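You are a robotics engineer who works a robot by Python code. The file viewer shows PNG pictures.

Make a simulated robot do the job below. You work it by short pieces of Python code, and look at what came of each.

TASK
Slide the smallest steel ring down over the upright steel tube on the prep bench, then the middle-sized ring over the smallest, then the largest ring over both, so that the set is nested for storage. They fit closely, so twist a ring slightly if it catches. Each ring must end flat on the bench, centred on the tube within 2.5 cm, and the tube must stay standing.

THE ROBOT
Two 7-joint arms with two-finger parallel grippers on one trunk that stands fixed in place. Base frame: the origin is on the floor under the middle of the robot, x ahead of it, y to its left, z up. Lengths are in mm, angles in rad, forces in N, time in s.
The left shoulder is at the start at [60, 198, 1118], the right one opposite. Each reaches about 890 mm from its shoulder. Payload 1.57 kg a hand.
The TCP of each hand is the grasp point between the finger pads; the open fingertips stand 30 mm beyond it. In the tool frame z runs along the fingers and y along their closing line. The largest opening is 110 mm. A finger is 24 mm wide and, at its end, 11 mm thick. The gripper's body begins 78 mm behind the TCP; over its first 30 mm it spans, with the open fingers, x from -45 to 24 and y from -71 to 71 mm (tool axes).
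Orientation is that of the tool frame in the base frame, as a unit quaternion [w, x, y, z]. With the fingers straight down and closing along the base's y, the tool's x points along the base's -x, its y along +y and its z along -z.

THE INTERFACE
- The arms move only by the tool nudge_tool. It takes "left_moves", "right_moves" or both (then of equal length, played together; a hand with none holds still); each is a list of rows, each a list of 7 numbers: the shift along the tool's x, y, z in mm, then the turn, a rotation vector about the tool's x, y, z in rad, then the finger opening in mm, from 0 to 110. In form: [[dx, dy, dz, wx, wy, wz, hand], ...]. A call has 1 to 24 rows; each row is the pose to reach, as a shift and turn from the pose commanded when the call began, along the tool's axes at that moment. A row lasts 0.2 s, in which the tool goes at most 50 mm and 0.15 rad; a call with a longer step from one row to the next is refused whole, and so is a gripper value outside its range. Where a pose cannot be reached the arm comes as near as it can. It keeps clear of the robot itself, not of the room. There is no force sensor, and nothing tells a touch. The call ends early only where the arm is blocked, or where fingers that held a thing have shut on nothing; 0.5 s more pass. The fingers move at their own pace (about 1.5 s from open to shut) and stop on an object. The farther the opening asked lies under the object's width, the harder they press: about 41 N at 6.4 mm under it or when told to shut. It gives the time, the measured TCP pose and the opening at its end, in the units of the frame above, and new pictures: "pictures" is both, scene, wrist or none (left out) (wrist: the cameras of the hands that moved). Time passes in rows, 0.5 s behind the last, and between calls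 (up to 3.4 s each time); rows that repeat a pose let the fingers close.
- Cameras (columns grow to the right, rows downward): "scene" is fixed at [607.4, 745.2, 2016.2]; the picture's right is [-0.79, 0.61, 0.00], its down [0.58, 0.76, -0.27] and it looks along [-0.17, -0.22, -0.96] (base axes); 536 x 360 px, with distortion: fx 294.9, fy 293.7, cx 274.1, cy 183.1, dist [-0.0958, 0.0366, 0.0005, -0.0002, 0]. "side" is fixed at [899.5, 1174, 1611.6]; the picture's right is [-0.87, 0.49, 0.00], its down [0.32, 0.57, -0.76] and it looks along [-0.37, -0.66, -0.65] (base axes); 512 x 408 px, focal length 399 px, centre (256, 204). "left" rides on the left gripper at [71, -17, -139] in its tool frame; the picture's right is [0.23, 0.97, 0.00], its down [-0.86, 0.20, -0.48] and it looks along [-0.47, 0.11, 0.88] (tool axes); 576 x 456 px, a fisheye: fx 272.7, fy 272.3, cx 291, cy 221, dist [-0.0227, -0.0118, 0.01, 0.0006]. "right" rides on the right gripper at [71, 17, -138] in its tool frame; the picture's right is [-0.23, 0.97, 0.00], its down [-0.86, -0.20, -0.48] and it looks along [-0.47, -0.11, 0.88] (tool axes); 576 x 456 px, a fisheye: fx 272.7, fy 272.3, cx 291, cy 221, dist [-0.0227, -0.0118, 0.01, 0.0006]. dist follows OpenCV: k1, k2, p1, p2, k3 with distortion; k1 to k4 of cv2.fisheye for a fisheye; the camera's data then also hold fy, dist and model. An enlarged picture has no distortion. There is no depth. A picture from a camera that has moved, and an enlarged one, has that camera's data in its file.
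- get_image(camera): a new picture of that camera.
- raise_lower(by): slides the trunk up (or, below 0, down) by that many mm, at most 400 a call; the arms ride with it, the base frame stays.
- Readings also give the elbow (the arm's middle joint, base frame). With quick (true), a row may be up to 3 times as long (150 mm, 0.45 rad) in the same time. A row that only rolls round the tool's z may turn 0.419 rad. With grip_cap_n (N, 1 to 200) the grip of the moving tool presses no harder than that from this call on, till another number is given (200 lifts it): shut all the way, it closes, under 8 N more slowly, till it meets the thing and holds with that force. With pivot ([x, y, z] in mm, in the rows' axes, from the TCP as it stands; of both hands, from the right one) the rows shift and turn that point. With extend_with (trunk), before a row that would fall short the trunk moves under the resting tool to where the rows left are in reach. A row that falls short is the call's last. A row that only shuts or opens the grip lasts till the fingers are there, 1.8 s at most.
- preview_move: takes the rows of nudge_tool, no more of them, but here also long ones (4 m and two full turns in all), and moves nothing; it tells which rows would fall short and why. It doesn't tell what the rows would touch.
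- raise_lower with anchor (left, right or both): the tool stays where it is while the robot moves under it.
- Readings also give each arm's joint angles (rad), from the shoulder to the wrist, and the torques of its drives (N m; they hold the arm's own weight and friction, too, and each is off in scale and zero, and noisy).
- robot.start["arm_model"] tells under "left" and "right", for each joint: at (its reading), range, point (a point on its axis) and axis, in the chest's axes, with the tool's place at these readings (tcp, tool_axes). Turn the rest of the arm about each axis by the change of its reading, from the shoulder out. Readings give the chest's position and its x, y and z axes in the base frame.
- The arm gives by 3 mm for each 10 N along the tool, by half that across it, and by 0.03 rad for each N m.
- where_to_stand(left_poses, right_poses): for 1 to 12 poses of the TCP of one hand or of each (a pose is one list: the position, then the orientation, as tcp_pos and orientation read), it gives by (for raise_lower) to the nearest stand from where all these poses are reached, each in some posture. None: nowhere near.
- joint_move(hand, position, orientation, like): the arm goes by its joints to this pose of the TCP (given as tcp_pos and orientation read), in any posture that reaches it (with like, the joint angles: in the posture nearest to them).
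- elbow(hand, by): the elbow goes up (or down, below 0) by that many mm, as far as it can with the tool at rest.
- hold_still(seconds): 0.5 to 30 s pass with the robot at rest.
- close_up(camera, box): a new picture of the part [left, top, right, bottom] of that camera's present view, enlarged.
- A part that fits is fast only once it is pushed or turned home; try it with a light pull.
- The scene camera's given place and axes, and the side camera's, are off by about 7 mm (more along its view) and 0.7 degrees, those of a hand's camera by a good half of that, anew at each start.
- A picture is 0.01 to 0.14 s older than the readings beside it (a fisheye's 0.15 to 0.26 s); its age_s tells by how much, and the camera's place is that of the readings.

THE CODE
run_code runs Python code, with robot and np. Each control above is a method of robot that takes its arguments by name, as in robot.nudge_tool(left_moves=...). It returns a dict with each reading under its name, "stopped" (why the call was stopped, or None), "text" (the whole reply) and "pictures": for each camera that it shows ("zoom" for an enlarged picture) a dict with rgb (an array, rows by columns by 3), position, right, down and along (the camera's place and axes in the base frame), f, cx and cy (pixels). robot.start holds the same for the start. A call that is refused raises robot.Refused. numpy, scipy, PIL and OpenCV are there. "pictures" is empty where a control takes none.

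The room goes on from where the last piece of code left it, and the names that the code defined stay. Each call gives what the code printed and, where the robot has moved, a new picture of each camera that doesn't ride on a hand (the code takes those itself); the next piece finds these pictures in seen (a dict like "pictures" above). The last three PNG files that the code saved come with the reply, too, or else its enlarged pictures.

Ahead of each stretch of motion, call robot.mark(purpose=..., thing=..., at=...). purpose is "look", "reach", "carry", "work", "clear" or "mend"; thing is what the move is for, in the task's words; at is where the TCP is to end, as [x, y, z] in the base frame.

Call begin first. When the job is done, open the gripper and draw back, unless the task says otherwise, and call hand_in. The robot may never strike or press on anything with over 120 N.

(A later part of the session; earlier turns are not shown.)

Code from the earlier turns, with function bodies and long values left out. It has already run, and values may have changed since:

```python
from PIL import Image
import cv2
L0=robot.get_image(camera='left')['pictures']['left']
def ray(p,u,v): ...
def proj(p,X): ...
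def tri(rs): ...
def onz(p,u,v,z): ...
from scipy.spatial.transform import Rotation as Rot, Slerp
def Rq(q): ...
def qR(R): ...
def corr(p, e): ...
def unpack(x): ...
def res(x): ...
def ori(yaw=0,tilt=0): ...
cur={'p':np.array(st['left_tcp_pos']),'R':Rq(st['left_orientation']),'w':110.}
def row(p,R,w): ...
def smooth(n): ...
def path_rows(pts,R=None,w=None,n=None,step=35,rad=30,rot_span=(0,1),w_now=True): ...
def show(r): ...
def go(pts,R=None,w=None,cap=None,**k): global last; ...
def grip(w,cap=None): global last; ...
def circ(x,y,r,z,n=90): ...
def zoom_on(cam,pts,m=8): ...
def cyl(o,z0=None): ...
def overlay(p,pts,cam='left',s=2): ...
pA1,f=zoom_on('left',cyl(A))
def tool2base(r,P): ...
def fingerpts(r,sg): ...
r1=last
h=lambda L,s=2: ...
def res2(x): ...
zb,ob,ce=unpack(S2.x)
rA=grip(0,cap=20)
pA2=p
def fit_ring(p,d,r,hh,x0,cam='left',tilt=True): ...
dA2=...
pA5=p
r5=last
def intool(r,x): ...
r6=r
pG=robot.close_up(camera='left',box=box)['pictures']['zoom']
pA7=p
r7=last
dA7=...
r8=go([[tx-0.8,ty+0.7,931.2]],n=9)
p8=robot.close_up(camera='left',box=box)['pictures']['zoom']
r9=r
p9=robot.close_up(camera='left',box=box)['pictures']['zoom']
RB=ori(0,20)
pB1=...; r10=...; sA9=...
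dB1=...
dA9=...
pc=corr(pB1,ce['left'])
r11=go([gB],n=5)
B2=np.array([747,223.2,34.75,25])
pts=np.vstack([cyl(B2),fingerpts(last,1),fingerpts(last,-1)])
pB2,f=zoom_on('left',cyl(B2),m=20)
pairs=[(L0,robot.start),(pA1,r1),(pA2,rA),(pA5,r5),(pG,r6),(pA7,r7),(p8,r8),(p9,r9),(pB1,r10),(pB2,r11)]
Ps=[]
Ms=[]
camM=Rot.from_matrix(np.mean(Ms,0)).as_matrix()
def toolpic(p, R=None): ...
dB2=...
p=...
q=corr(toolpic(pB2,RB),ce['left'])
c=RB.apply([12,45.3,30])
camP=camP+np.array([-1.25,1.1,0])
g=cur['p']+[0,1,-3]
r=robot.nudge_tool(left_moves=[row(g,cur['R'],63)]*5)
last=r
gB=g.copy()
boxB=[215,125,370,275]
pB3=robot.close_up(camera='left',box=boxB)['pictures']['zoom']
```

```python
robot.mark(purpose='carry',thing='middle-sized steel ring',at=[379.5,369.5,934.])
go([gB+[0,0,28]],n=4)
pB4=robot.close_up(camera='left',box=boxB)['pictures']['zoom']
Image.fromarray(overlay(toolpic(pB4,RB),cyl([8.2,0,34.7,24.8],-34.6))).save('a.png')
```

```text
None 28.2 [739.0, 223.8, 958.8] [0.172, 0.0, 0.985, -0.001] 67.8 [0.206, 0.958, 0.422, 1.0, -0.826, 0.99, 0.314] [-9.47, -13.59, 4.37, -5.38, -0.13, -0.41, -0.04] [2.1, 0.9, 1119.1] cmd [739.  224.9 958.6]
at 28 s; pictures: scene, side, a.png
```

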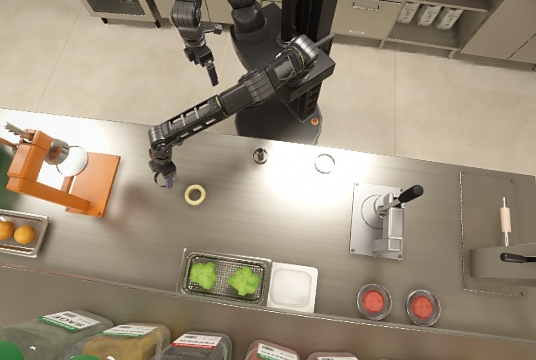

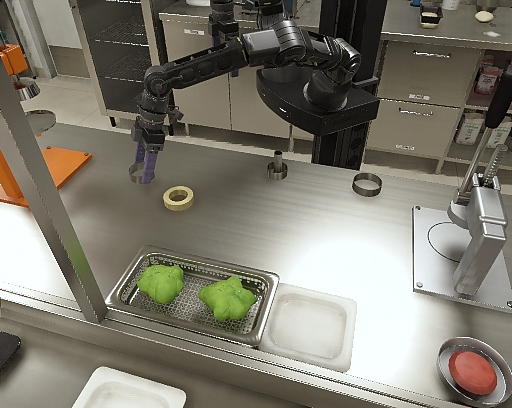

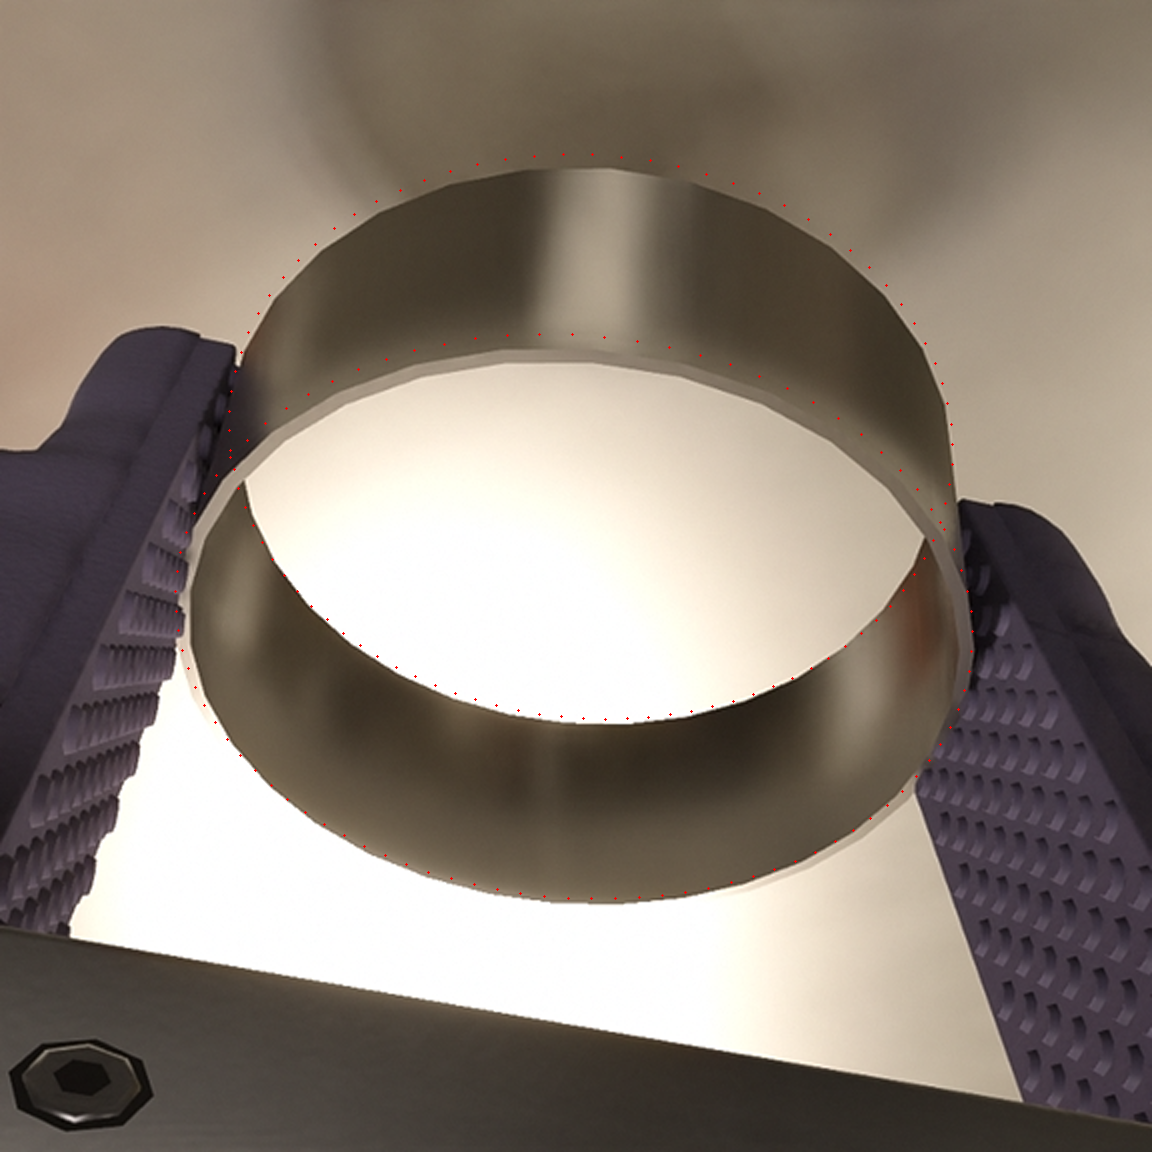

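```python
bx,by=380.5,369.7
way=[[bx+90,by-36,1036],[bx,by,1036],[bx,by,969]]
rows,poses,_,_=path_rows(way,rad=22,n=22);print(poses)
pv=robot.preview_move(left_moves=rows)['text'];print(pv)
if 'every row' in pv:
    robot.mark(purpose='carry',thing='middle-sized steel ring',at=[bx,by,934.])
    r13=go(way,rad=22,n=22)
    pB5=robot.close_up(camera='left',box=[205,100,380,275])['pictures']['zoom']
    ptsT=np.vstack([cyl([9.5,0,34.7,24.8],-34.6),cyl([9.5,0,29.75,25],-70)])
    Image.fromarray(overlay(toolpic(pB5,RB),ptsT)).save('a.png')
    pts=ptsT+cur['p']
    sB5,f=zoom_on('side',pts);Image.fromarray(overlay(sB5,pts,'side')).save('b.png')
    rB5,f=zoom_on('right',pts,m=3);Image.fromarray(overlay(rB5,pts,'right')).save('c.png')
```

```text
[[ 731.167  228.074  960.858]
 [ 720.664  232.33   963.886]
 [ 707.574  237.634  967.659]
 [ 692.031  243.932  972.14 ]
 [ 674.22   251.15   977.274]
 [ 654.37   259.193  982.996]
 [ 632.754  267.952  989.227]
 [ 609.68   277.302  995.879]
 [ 585.486  287.106 1002.853]
 [ 560.532  297.218 1010.047]
 [ 535.194  307.485 1017.351]
 [ 509.857  317.752 1024.655]
 [ 484.876  327.873 1031.737]
 [ 460.105  337.852 1035.645]
 [ 436.188  347.425 1036.   ]
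 [ 413.773  356.391 1036.   ]
 [ 393.272  364.591 1034.987]
 [ 381.211  369.416 1021.403]
 [ 380.5    369.7   1004.097]
 [ 380.5    369.7    989.478]
 [ 380.5    369.7    977.748]
 [ 380.5    369.7    969.   ]]
every row is in reach
None 33.1 [380.8, 368.3, 968.4] [0.172, 0.0, 0.985, -0.001] 67.8 [0.803, -0.175, 0.276, 2.398, -0.15, 0.44, -0.459] [-2.09, -5.29, 2.0, -5.52, 0.0, -0.45, -0.04] [1.6, 1.3, 1119.6] cmd [380.5 369.7 969. ]
at 33 s; pictures: scene, side, a.png, b.png, c.png
```

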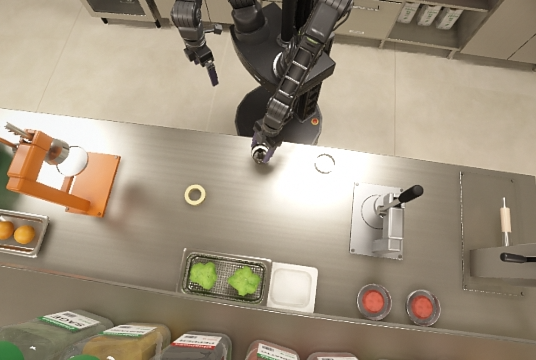

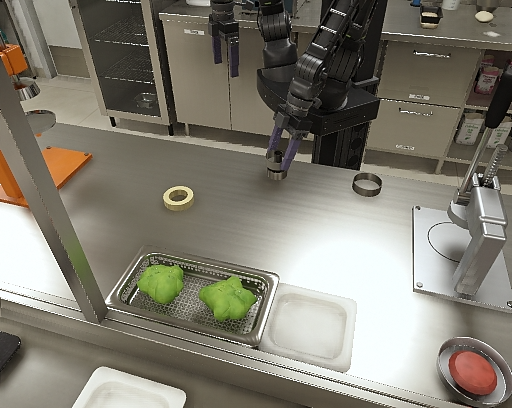

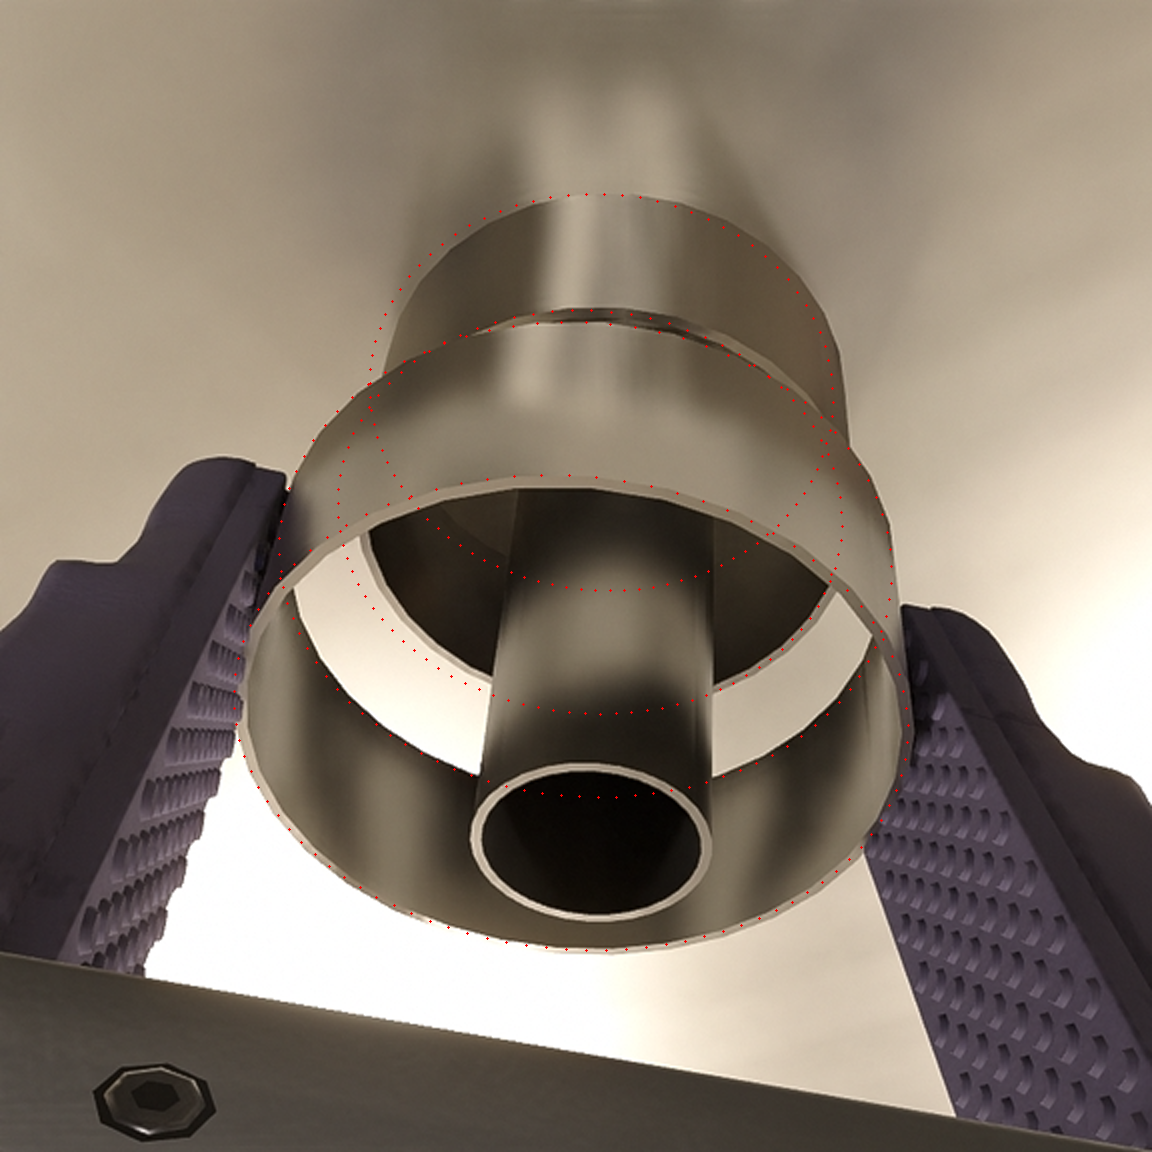

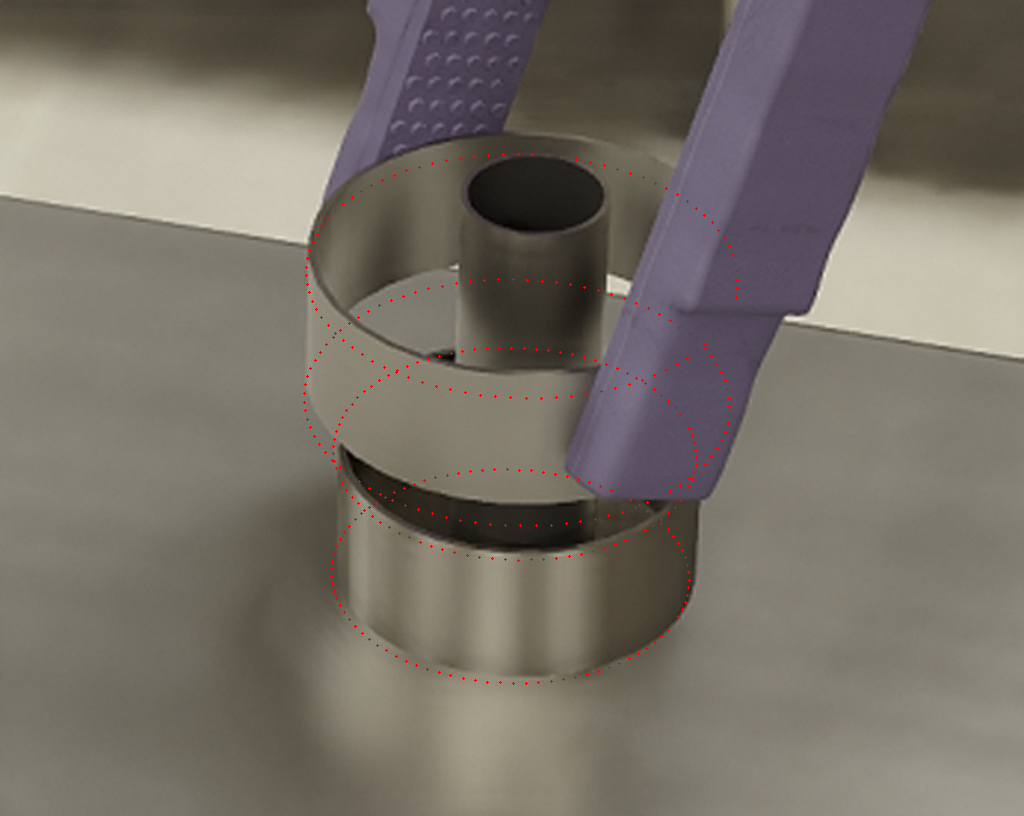

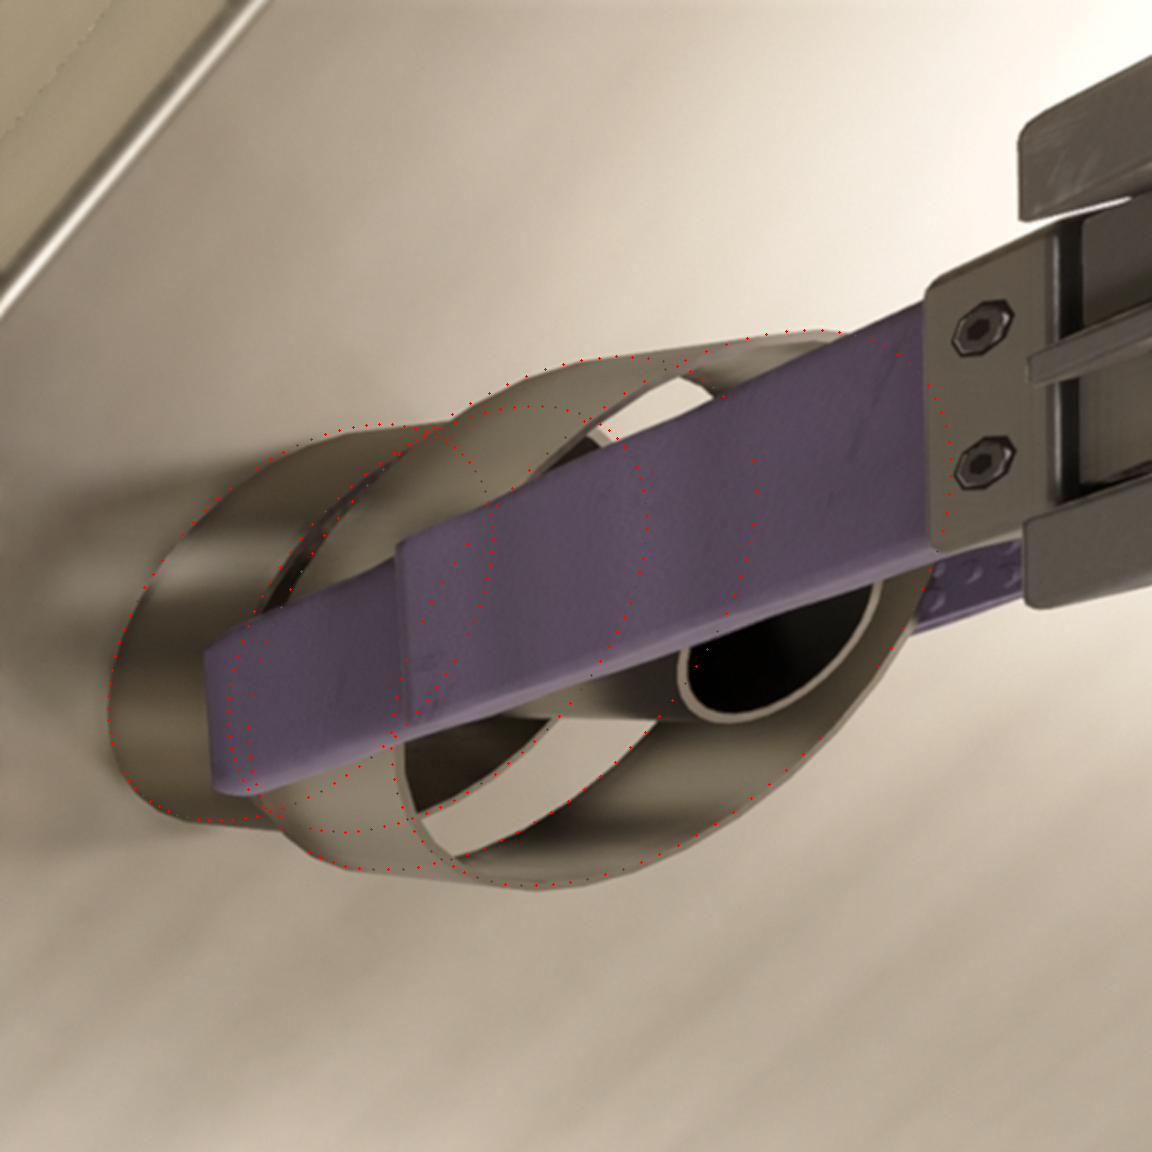

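```python
dB5={'T':h([(515,477),(600,477),(915,735),(610,954),(237,720),(752,926),(324,865),(737,511),(809,556),(372,514)]),'Bo':h([(600,322),(315,437),(869,474),(735,355),(400,363)]),'Bi':h([(470,774),(735,771),(358,712),(830,705)])}
dA5b={'T':h([(597,308),(361,545),(400,622),(487,684),(725,690),(800,638),(835,592),(680,318)]),'Bo':h([(600,194),(690,205),(775,254),(838,350),(495,217),(417,282)])}
tp=toolpic(pB5,RB)
xb,e=fit_ring(tp,dB5,34.7,24.8,[9,0,-35],tilt=False);print(xb,e)
xa,e=fit_ring(tp,dA5b,29.75,25,[9,0,-70],tilt=False);print(xa,e)
print(fit_ring(tp,dB5,34.7,24.8,[9,0,-35]),fit_ring(tp,dA5b,29.75,25,[9,0,-70]))
print(fit_ring(tp,{'T':h([(470,838),(585,762),(713,845),(597,922)])},11.8,74.6,[9,0,-70],tilt=False))
print('A-B',xa[:3]-xb[:3])
# cross-check with the side camera and the right hand's camera
As,e=fit_ring(sA9,{'T':h([(339,445),(703,453),(522,552),(420,357),(630,366)]),'Bo':h([(522,676)])},29.75,25,[388,370,900],cam='side',tilt=False);print(As,e)
Bs=As[:3]+xb[:3]-xa[:3]
Image.fromarray(overlay(sB5,np.vstack([cyl([Bs[0],Bs[1],34.7,24.8],Bs[2]),cyl([As[0],As[1],29.75,25],As[2])]),'side')).save('b.png')
```

```text
[  8.388  -0.023 -33.019  -0.     -0.   ] 1.0555292520277177
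[  9.591   1.537 -71.272  -0.     -0.   ] 0.3144130695123195
(array([  8.941,   0.007, -33.499,  -0.009,  -0.01 ]), np.float64(0.6797090811597073)) (array([  9.786,   1.49 , -71.393,  -0.008,  -0.007]), np.float64(0.2358971467693287))
(array([  6.534,   2.708, -69.396,   0.   ,  -0.   ]), np.float64(0.06357249384553398))
A-B [  1.203   1.56  -38.253]
[388.109 368.339 898.884   0.     -0.   ] 0.22079122068924661
at 33 s; pictures: b.png
```

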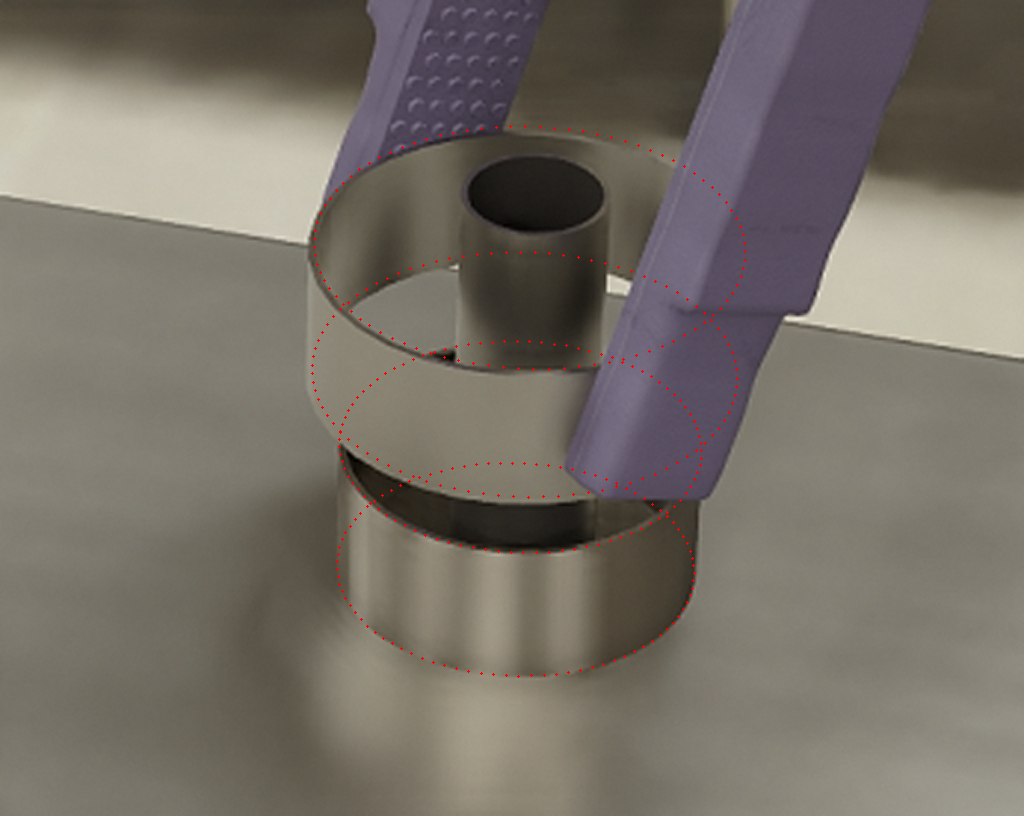

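```python
bx,by=380.8,371.3
robot.mark(purpose='carry',thing='middle-sized steel ring',at=[bx,by,932.])
r14=go([[bx,by,962],[bx,by,932]],n=7,rad=3)
pB6=robot.close_up(camera='left',box=boxB)['pictures']['zoom']
Image.fromarray(overlay(toolpic(pB6,RB),cyl([8.2,0,34.7,24.8],-34.6))).save('a.png')
p,f=zoom_on('side',pts);Image.fromarray(overlay(p,np.vstack([cyl([As[0],As[1],34.7,24.8],As[2]),cyl([As[0],As[1],29.75,25],As[2])]),'side')).save('b.png')
```

```text
None 34.8 [381.5, 368.9, 946.4] [0.181, 0.004, 0.983, 0.005] 66.9 [0.826, -0.105, 0.274, 2.417, -0.206, 0.335, -0.44] [2.55, 2.53, -0.6, 3.66, -0.08, 1.41, 0.15] [-2.3, 0.1, 1119.5] cmd [380.8 371.3 932. ]
at 35 s; pictures: scene, side, a.png, b.png
```

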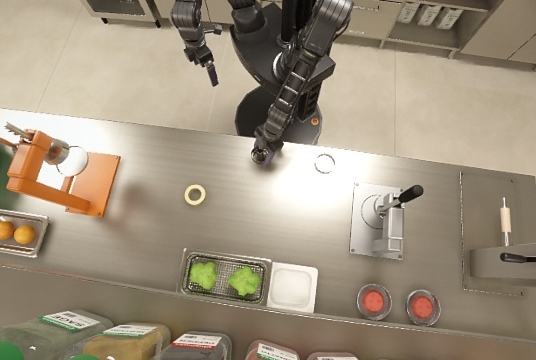

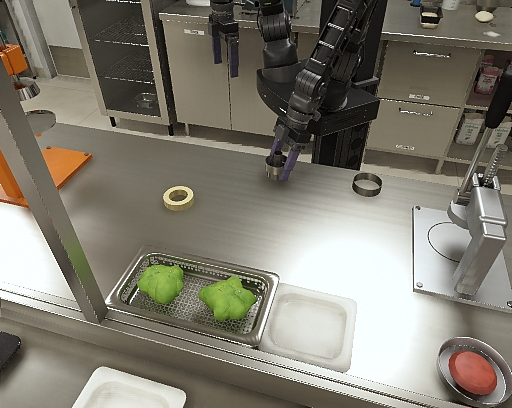

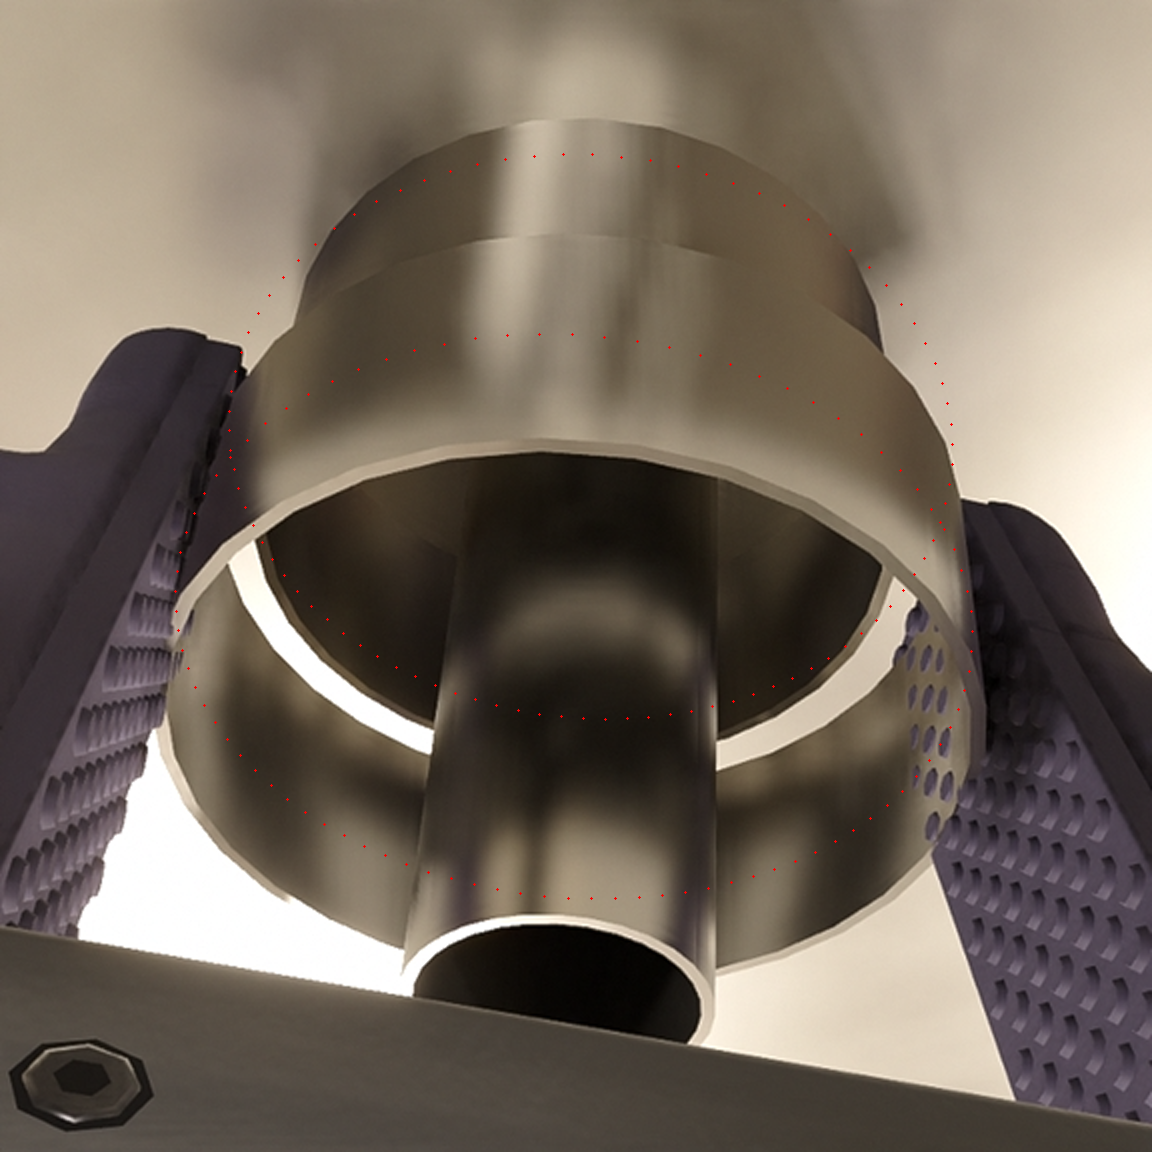

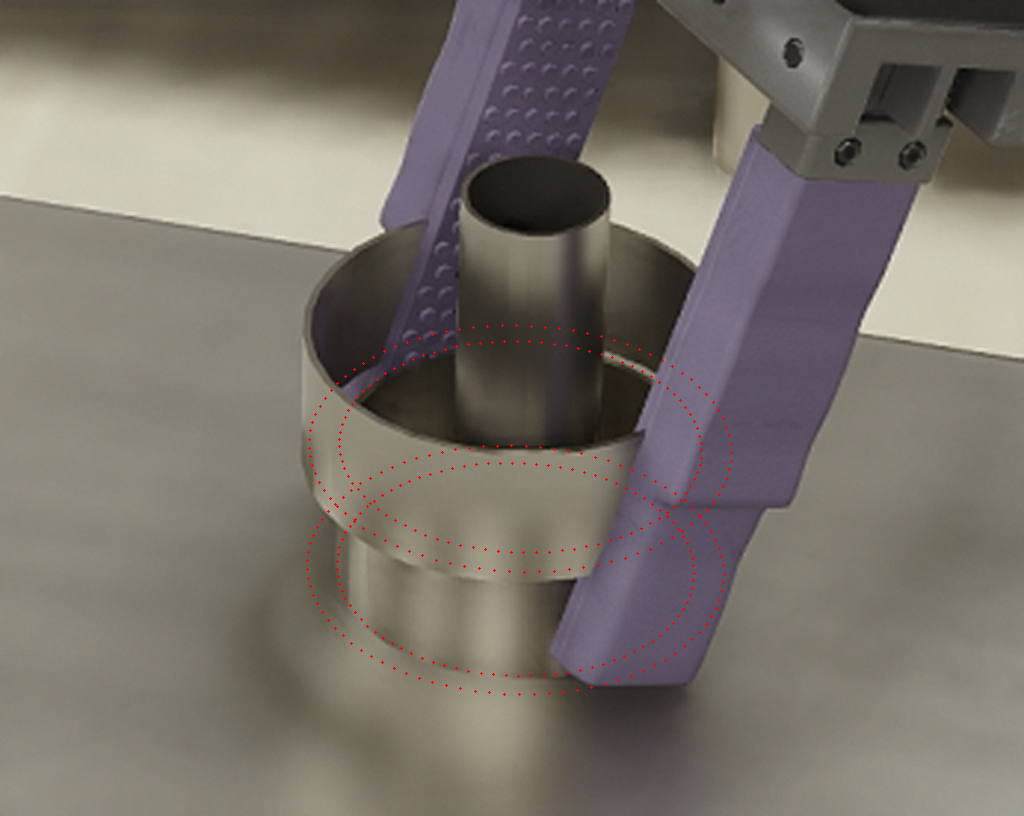

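```python
sB6=p
dB6={'T':h([(536,438),(628,444),(987,735),(156,722),(235,538),(360,469),(814,506),(888,556),(729,973),(891,897),(213,850),(300,905)]),'Bo':h([(580,233),(412,258),(731,262),(866,337),(946,441),(275,345)]),'Bi':h([(425,753),(320,695),(255,622),(728,768),(850,708)])}
dA6={'T':h([(256,545),(290,617),(360,692),(428,729),(725,740),(810,698),(880,617)]),'Bo':h([(585,118),(665,127),(735,153),(795,192),(878,305),(395,170),(311,265)])}
tp=toolpic(pB6,Rq(r14['left_orientation']))
for t in (False,True):
    xb,e=fit_ring(tp,dB6,34.7,24.8,[9,0,-25],tilt=t);print(xb,e)
    xa,e=fit_ring(tp,dA6,29.75,25,[9,0,-50],tilt=t);print(xa,e)
    print('A-B',xa-xb)
pts=np.vstack([cyl([As[0],As[1],34.7,24.8],As[2]+25),cyl([As[0],As[1],29.75,25],As[2])])
rB6,f=zoom_on('right',pts,m=3);Image.fromarray(overlay(rB6,pts,'right')).save('a.png')
cB6,f=zoom_on('scene',pts,m=3);Image.fromarray(overlay(cB6,pts,'scene')).save('b.png')
Image.fromarray(overlay(sB6,pts,'side')).save('c.png')
```

```text
[  8.527   0.246 -23.325  -0.     -0.   ] 0.7509487364578007
[  8.295  -0.368 -48.072   0.      0.   ] 0.3458925322278432
A-B [ -0.232  -0.614 -24.747   0.      0.   ]
[  8.681   0.255 -23.452  -0.005  -0.003] 0.7960818877818525
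[  8.283  -0.358 -48.064   0.002   0.001] 0.3479124872101309
A-B [ -0.398  -0.613 -24.612   0.006   0.003]
at 35 s; pictures: a.png, b.png, c.png
```

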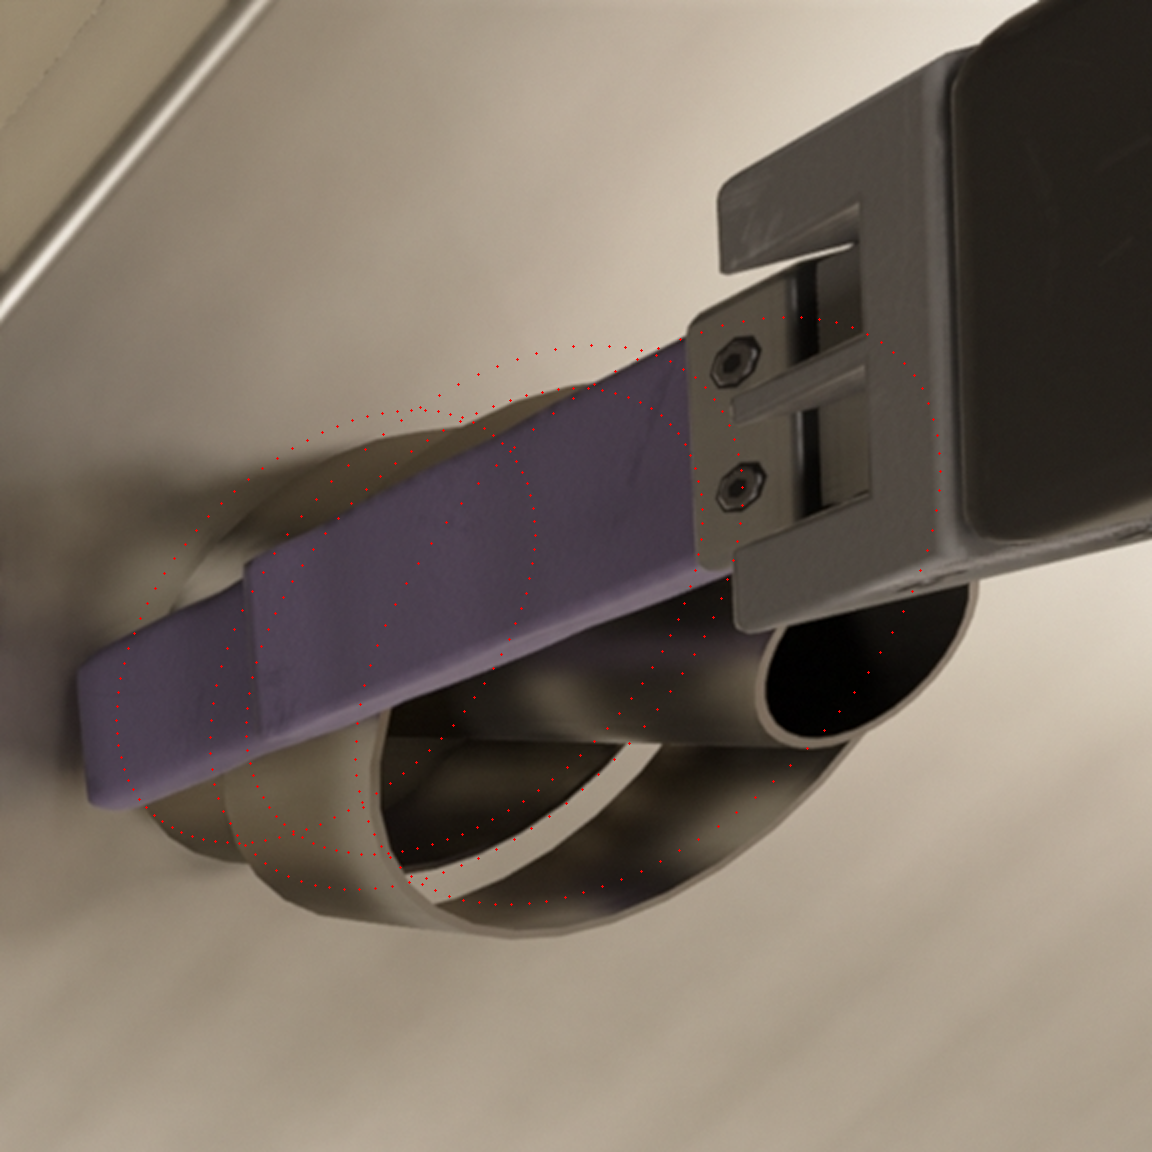

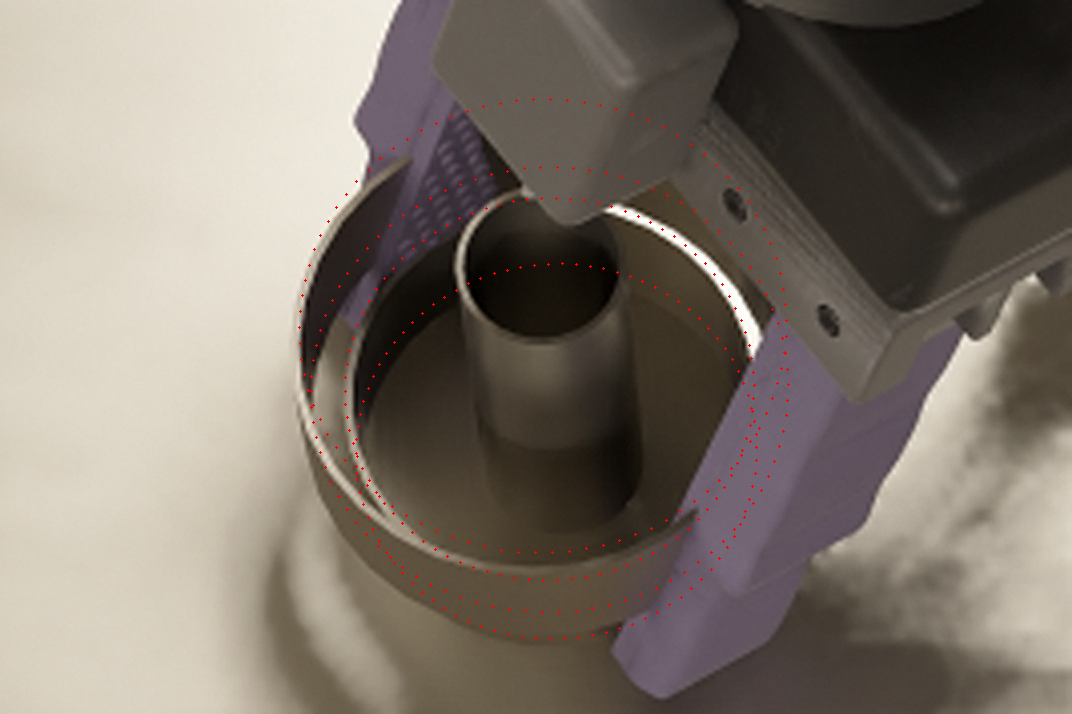

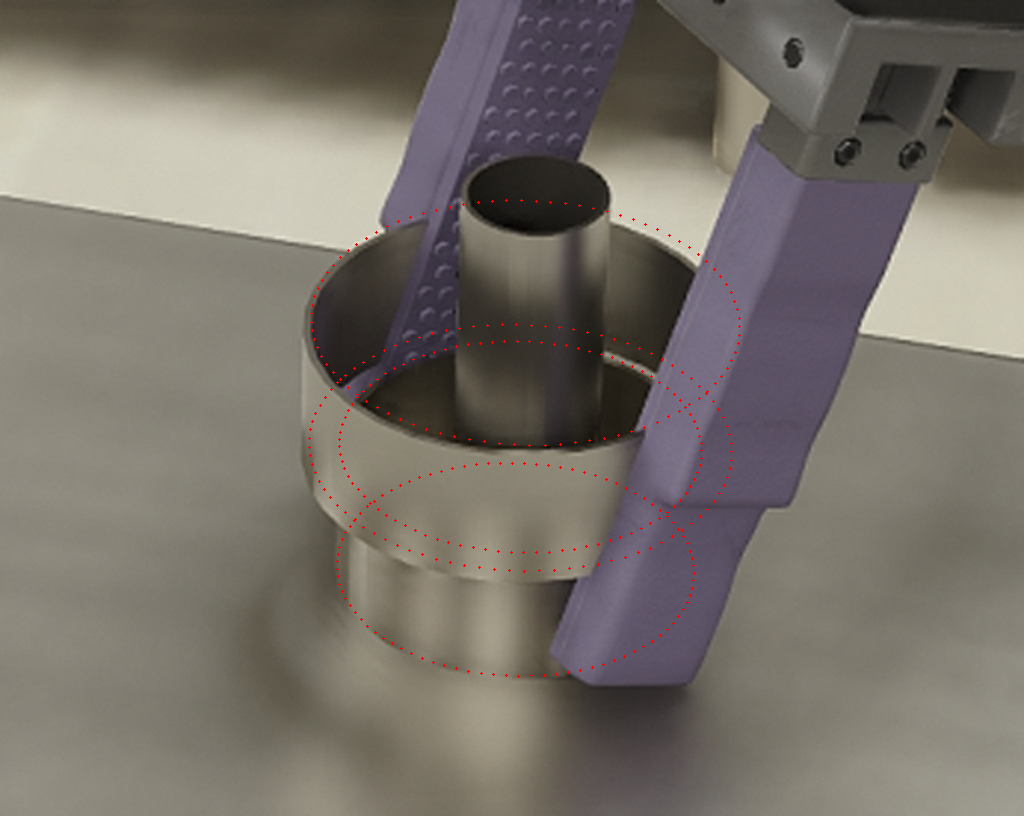

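```python
def polar(p,cam,c,z,r0=26,r1=38,sr=25,sa=4):
    a=np.radians(np.arange(-180,180,1/sa));r=np.arange(r0,r1,1/sr)
    Aa,Rr=np.meshgrid(a,r)
    X=np.stack([c[0]+Rr*np.cos(Aa),c[1]+Rr*np.sin(Aa),np.full(Aa.shape,z)],-1).reshape(-1,3)
    uv=proj(corr(p,ce[cam]),X).reshape(*Aa.shape,2).astype(np.float32)
    im=cv2.remap(p['rgb'],uv[...,0]-.5,uv[...,1]-.5,cv2.INTER_CUBIC)
    im=(255*(im/255.)**0.7).astype(np.uint8)
    for rr in range(r0,r1):
        for aa in range(0,360,30): cv2.line(im,(aa*sa,(rr-r0)*sr),(aa*sa+(10 if rr%5==0 else 3),(rr-r0)*sr),(255,0,0),1)
    return im
ims=[polar(tp,'left',xa,xa[2]+25),polar(cB6,'scene',As+[.5,.5,0,0,0],As[2]+25),polar(rB6,'right',As+[2.5,0,0,0,0],As[2]+25),polar(sB6,'side',As,As[2]+25)]
Image.fromarray(np.vstack(ims)).save('a.png')
# facet phase of the rings in the earlier pictures
ims=[]
for p,d,rr,x0 in [(pA2,dA2,29.75,[489,513,900]),(pA7,dA7,29.75,[387,369,988]),(p9,dA9,29.75,[388,370,900]),(pB5,dB5,34.7,[388,370,935]),(pB6,dB6,34.7,[388,370,925])]:
    x,e=fit_ring(p,d,rr,25,x0,tilt=False);r0=int(rr)-2
    ims.append(polar(p,'left',x,x[2]+25,r0,r0+4,sr=60))
Image.fromarray(np.vstack(ims)).save('b.png')
```

```text
at 35 s; pictures: a.png, b.png
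```

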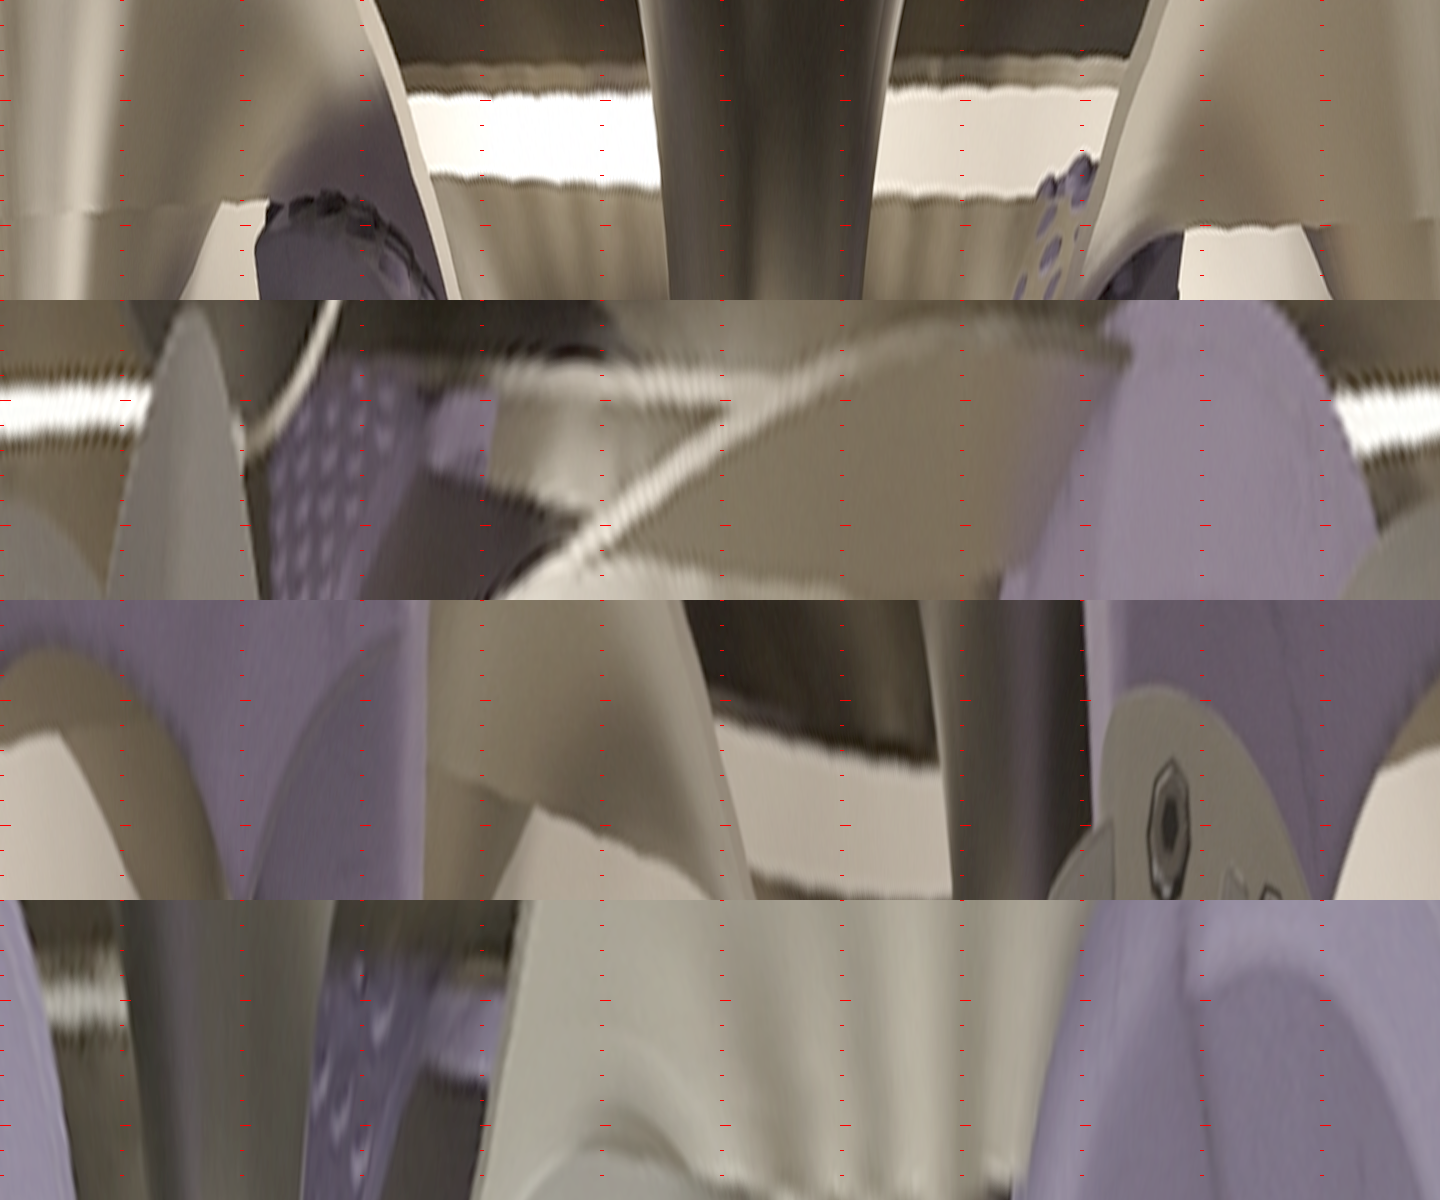

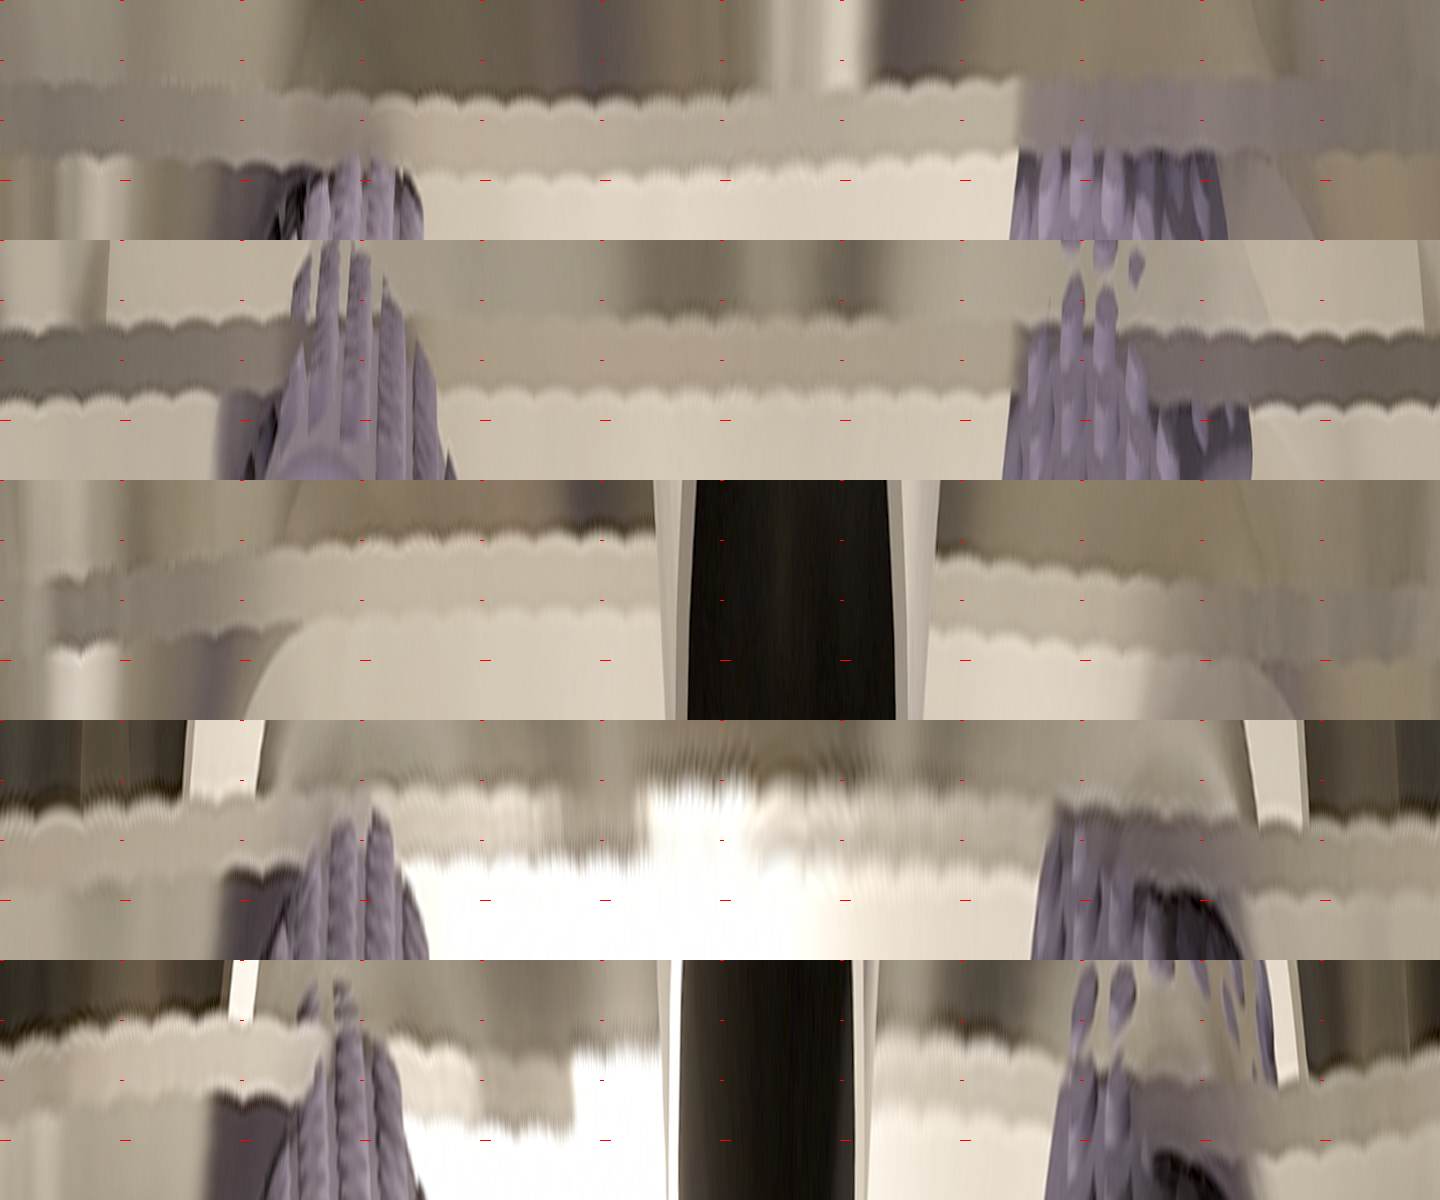

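```python
def solve_gap(meas,c):
    M=[];y=[]
    for pos,th,gp in meas:
        n=np.array([np.cos(np.radians(th)),np.sin(np.radians(th))]);X=c[:2]+33*n
        k=((X-pos[:2])@n)/(pos[2]-c[2])
        M.append([1,n[0],n[1],k,k*n[0],k*n[1]]);y.append(gp)
    M.append([3,0,0,0,0,0]);y.append(3*3.75)
    M.append([0,0,0,0,.1,0]);y.append(0);M.append([0,0,0,0,0,.1]);y.append(0)
    M=np.array(M);s=np.linalg.lstsq(M,np.array(y),rcond=None)[0];return s,M@s-y
Lp,Rp,Cp,Sp=pB6['position'],rB6['position'],cB6['position'],sB6['position']
meas=[(Lp,-70,3.0),(Lp,-45,3.36),(Lp,-18,3.8),(Lp,45,4.2),(Lp,72,4.4),(Lp,-120,26+202/25-1.2-29.75),(Lp,-160,26+212/25-1.2-29.75),(Lp,130,26+227/25-1.2-29.75),
(Rp,15,5.7),(Rp,50,5.2),(Cp,-170,2.2),(Cp,165,2.5),(Cp,-55,4.3),(Cp,-40,4.9),(Sp,-160,1.9),(Sp,-65,3.7)]
print(solve_gap(meas,np.array([388.5,369,924.5])))
print(r14['text'])
```

```text
(array([ 3.952,  1.349,  0.587, -0.782, -0.   ,  0.19 ]), array([ 0.39 ,  0.3  ,  0.228,  0.395,  0.08 , -0.008, -0.411, -0.421, -0.677, -0.511,  0.088,  0.203, -0.24 , -0.38 , -0.388, -0.469,  0.607, -0.   ,  0.019]))
time: 34.8
left_tcp_pos: [381.5, 368.9, 946.4]
left_orientation: [0.181, 0.004, 0.983, 0.005]
left_width: 66.9
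left_joint angles: [0.826, -0.105, 0.274, 2.417, -0.206, 0.335, -0.44]
left_joint torques: [2.55, 2.53, -0.6, 3.66, -0.08, 1.41, 0.15]
left_elbow: [69.3, 300.2, 1411.2]
right_tcp_pos: [386.5, 42.4, 1131.2]
right_orientation: [0.0, 0.0, 1.0, 0.0]
right_width: 110.1
right_joint angles: [-0.941, 0.36, -0.215, 1.693, -0.188, 1.339, 0.794]
right_joint torques: [-3.49, -9.87, 1.63, -8.28, 0.2, -0.02, -0.11]
right_elbow: [152.5, -191.0, 1416.1]
left joints allow a turn about the tool's z of: [2.618, -4.712]
trunk travel left (down, up): [-567.0, 23.0]
chest position: [-2.3, 0.1, 1119.5]
chest axes: [[1.0, 0.0, 0.0012], [0.0, 1.0, 0.0007], [-0.0012, -0.0007, 1.0]]
at 35 s; pictures: none, as the robot has not moved
```

```python
RB2=ori(0,21)
robot.mark(purpose='mend',thing='middle-sized steel ring',at=[379.8,370.7,948.5])
r15=go([[379.8,370.7,948.5]],R=RB2,n=4)
def views():
    V={}
    V['left']=robot.close_up(camera='left',box=boxB)['pictures']['zoom']
    for c in('right','scene','side'): V[c]=zoom_on(c,pts,m=3)[0]
    return V
V=views()
Image.fromarray(cv2.resize(V['left']['rgb'],None,fx=2,fy=2,interpolation=cv2.INTER_CUBIC)).save('a.png')
tp=toolpic(V['left'],Rq(last['left_orientation']))
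ims=[polar(tp,'left',xa,xa[2]+23),polar(V['scene'],'scene',As+[1,0,0,0,0],As[2]+25),polar(V['right'],'right',As+[2.5,1,0,0,0],As[2]+25),polar(V['side'],'side',As,As[2]+25)]
Image.fromarray(np.vstack(ims)).save('b.png')
```

```text
stopped in row 1 (left hand): the held thing left the tool; the commanded pose is now the measured one 35.7 [380.4, 371.6, 934.3] [0.174, 0.0, 0.985, -0.001] 63.7 [0.831, -0.075, 0.267, 2.419, -0.215, 0.319, -0.436] [-2.2, -6.06, 2.09, -4.71, -0.03, -0.31, -0.11] [0.1, 1.6, 1119.1] cmd [379.8 370.7 948.5]
time: 35.7
left_tcp_pos: [380.4, 371.6, 934.3]
left_orientation: [0.174, 0.0, 0.985, -0.001]
left_width: 63.7
left_joint angles: [0.831, -0.075, 0.267, 2.419, -0.215, 0.319, -0.436]
left_joint torques: [-2.2, -6.06, 2.09, -4.71, -0.03, -0.31, -0.11]
left_elbow: [74.9, 306.1, 1408.9]
right_tcp_pos: [389.2, 45.0, 1130.3]
right_orientation: [0.0, 0.0, 1.0, -0.001]
right_width: 110.1
right_joint angles: [-0.941, 0.358, -0.215, 1.691, -0.188, 1.342, 0.796]
right_joint torques: [-3.3, -9.82, 1.54, -8.27, 0.22, -0.05, -0.12]
right_elbow: [152.5, -191.0, 1416.1]
left joints allow a turn about the tool's z of: [2.618, -4.712]
trunk travel left (down, up): [-567.0, 23.0]
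chest position: [0.1, 1.6, 1119.1]
chest axes: [[1.0, 0.0, -0.0009], [0.0, 1.0, -0.0009], [0.0009, 0.0009, 1.0]]
stopped in row 1 (left hand): the held thing left the tool; the commanded pose is now the measured one
at 36 s; pictures: scene, side, a.png, b.png
```

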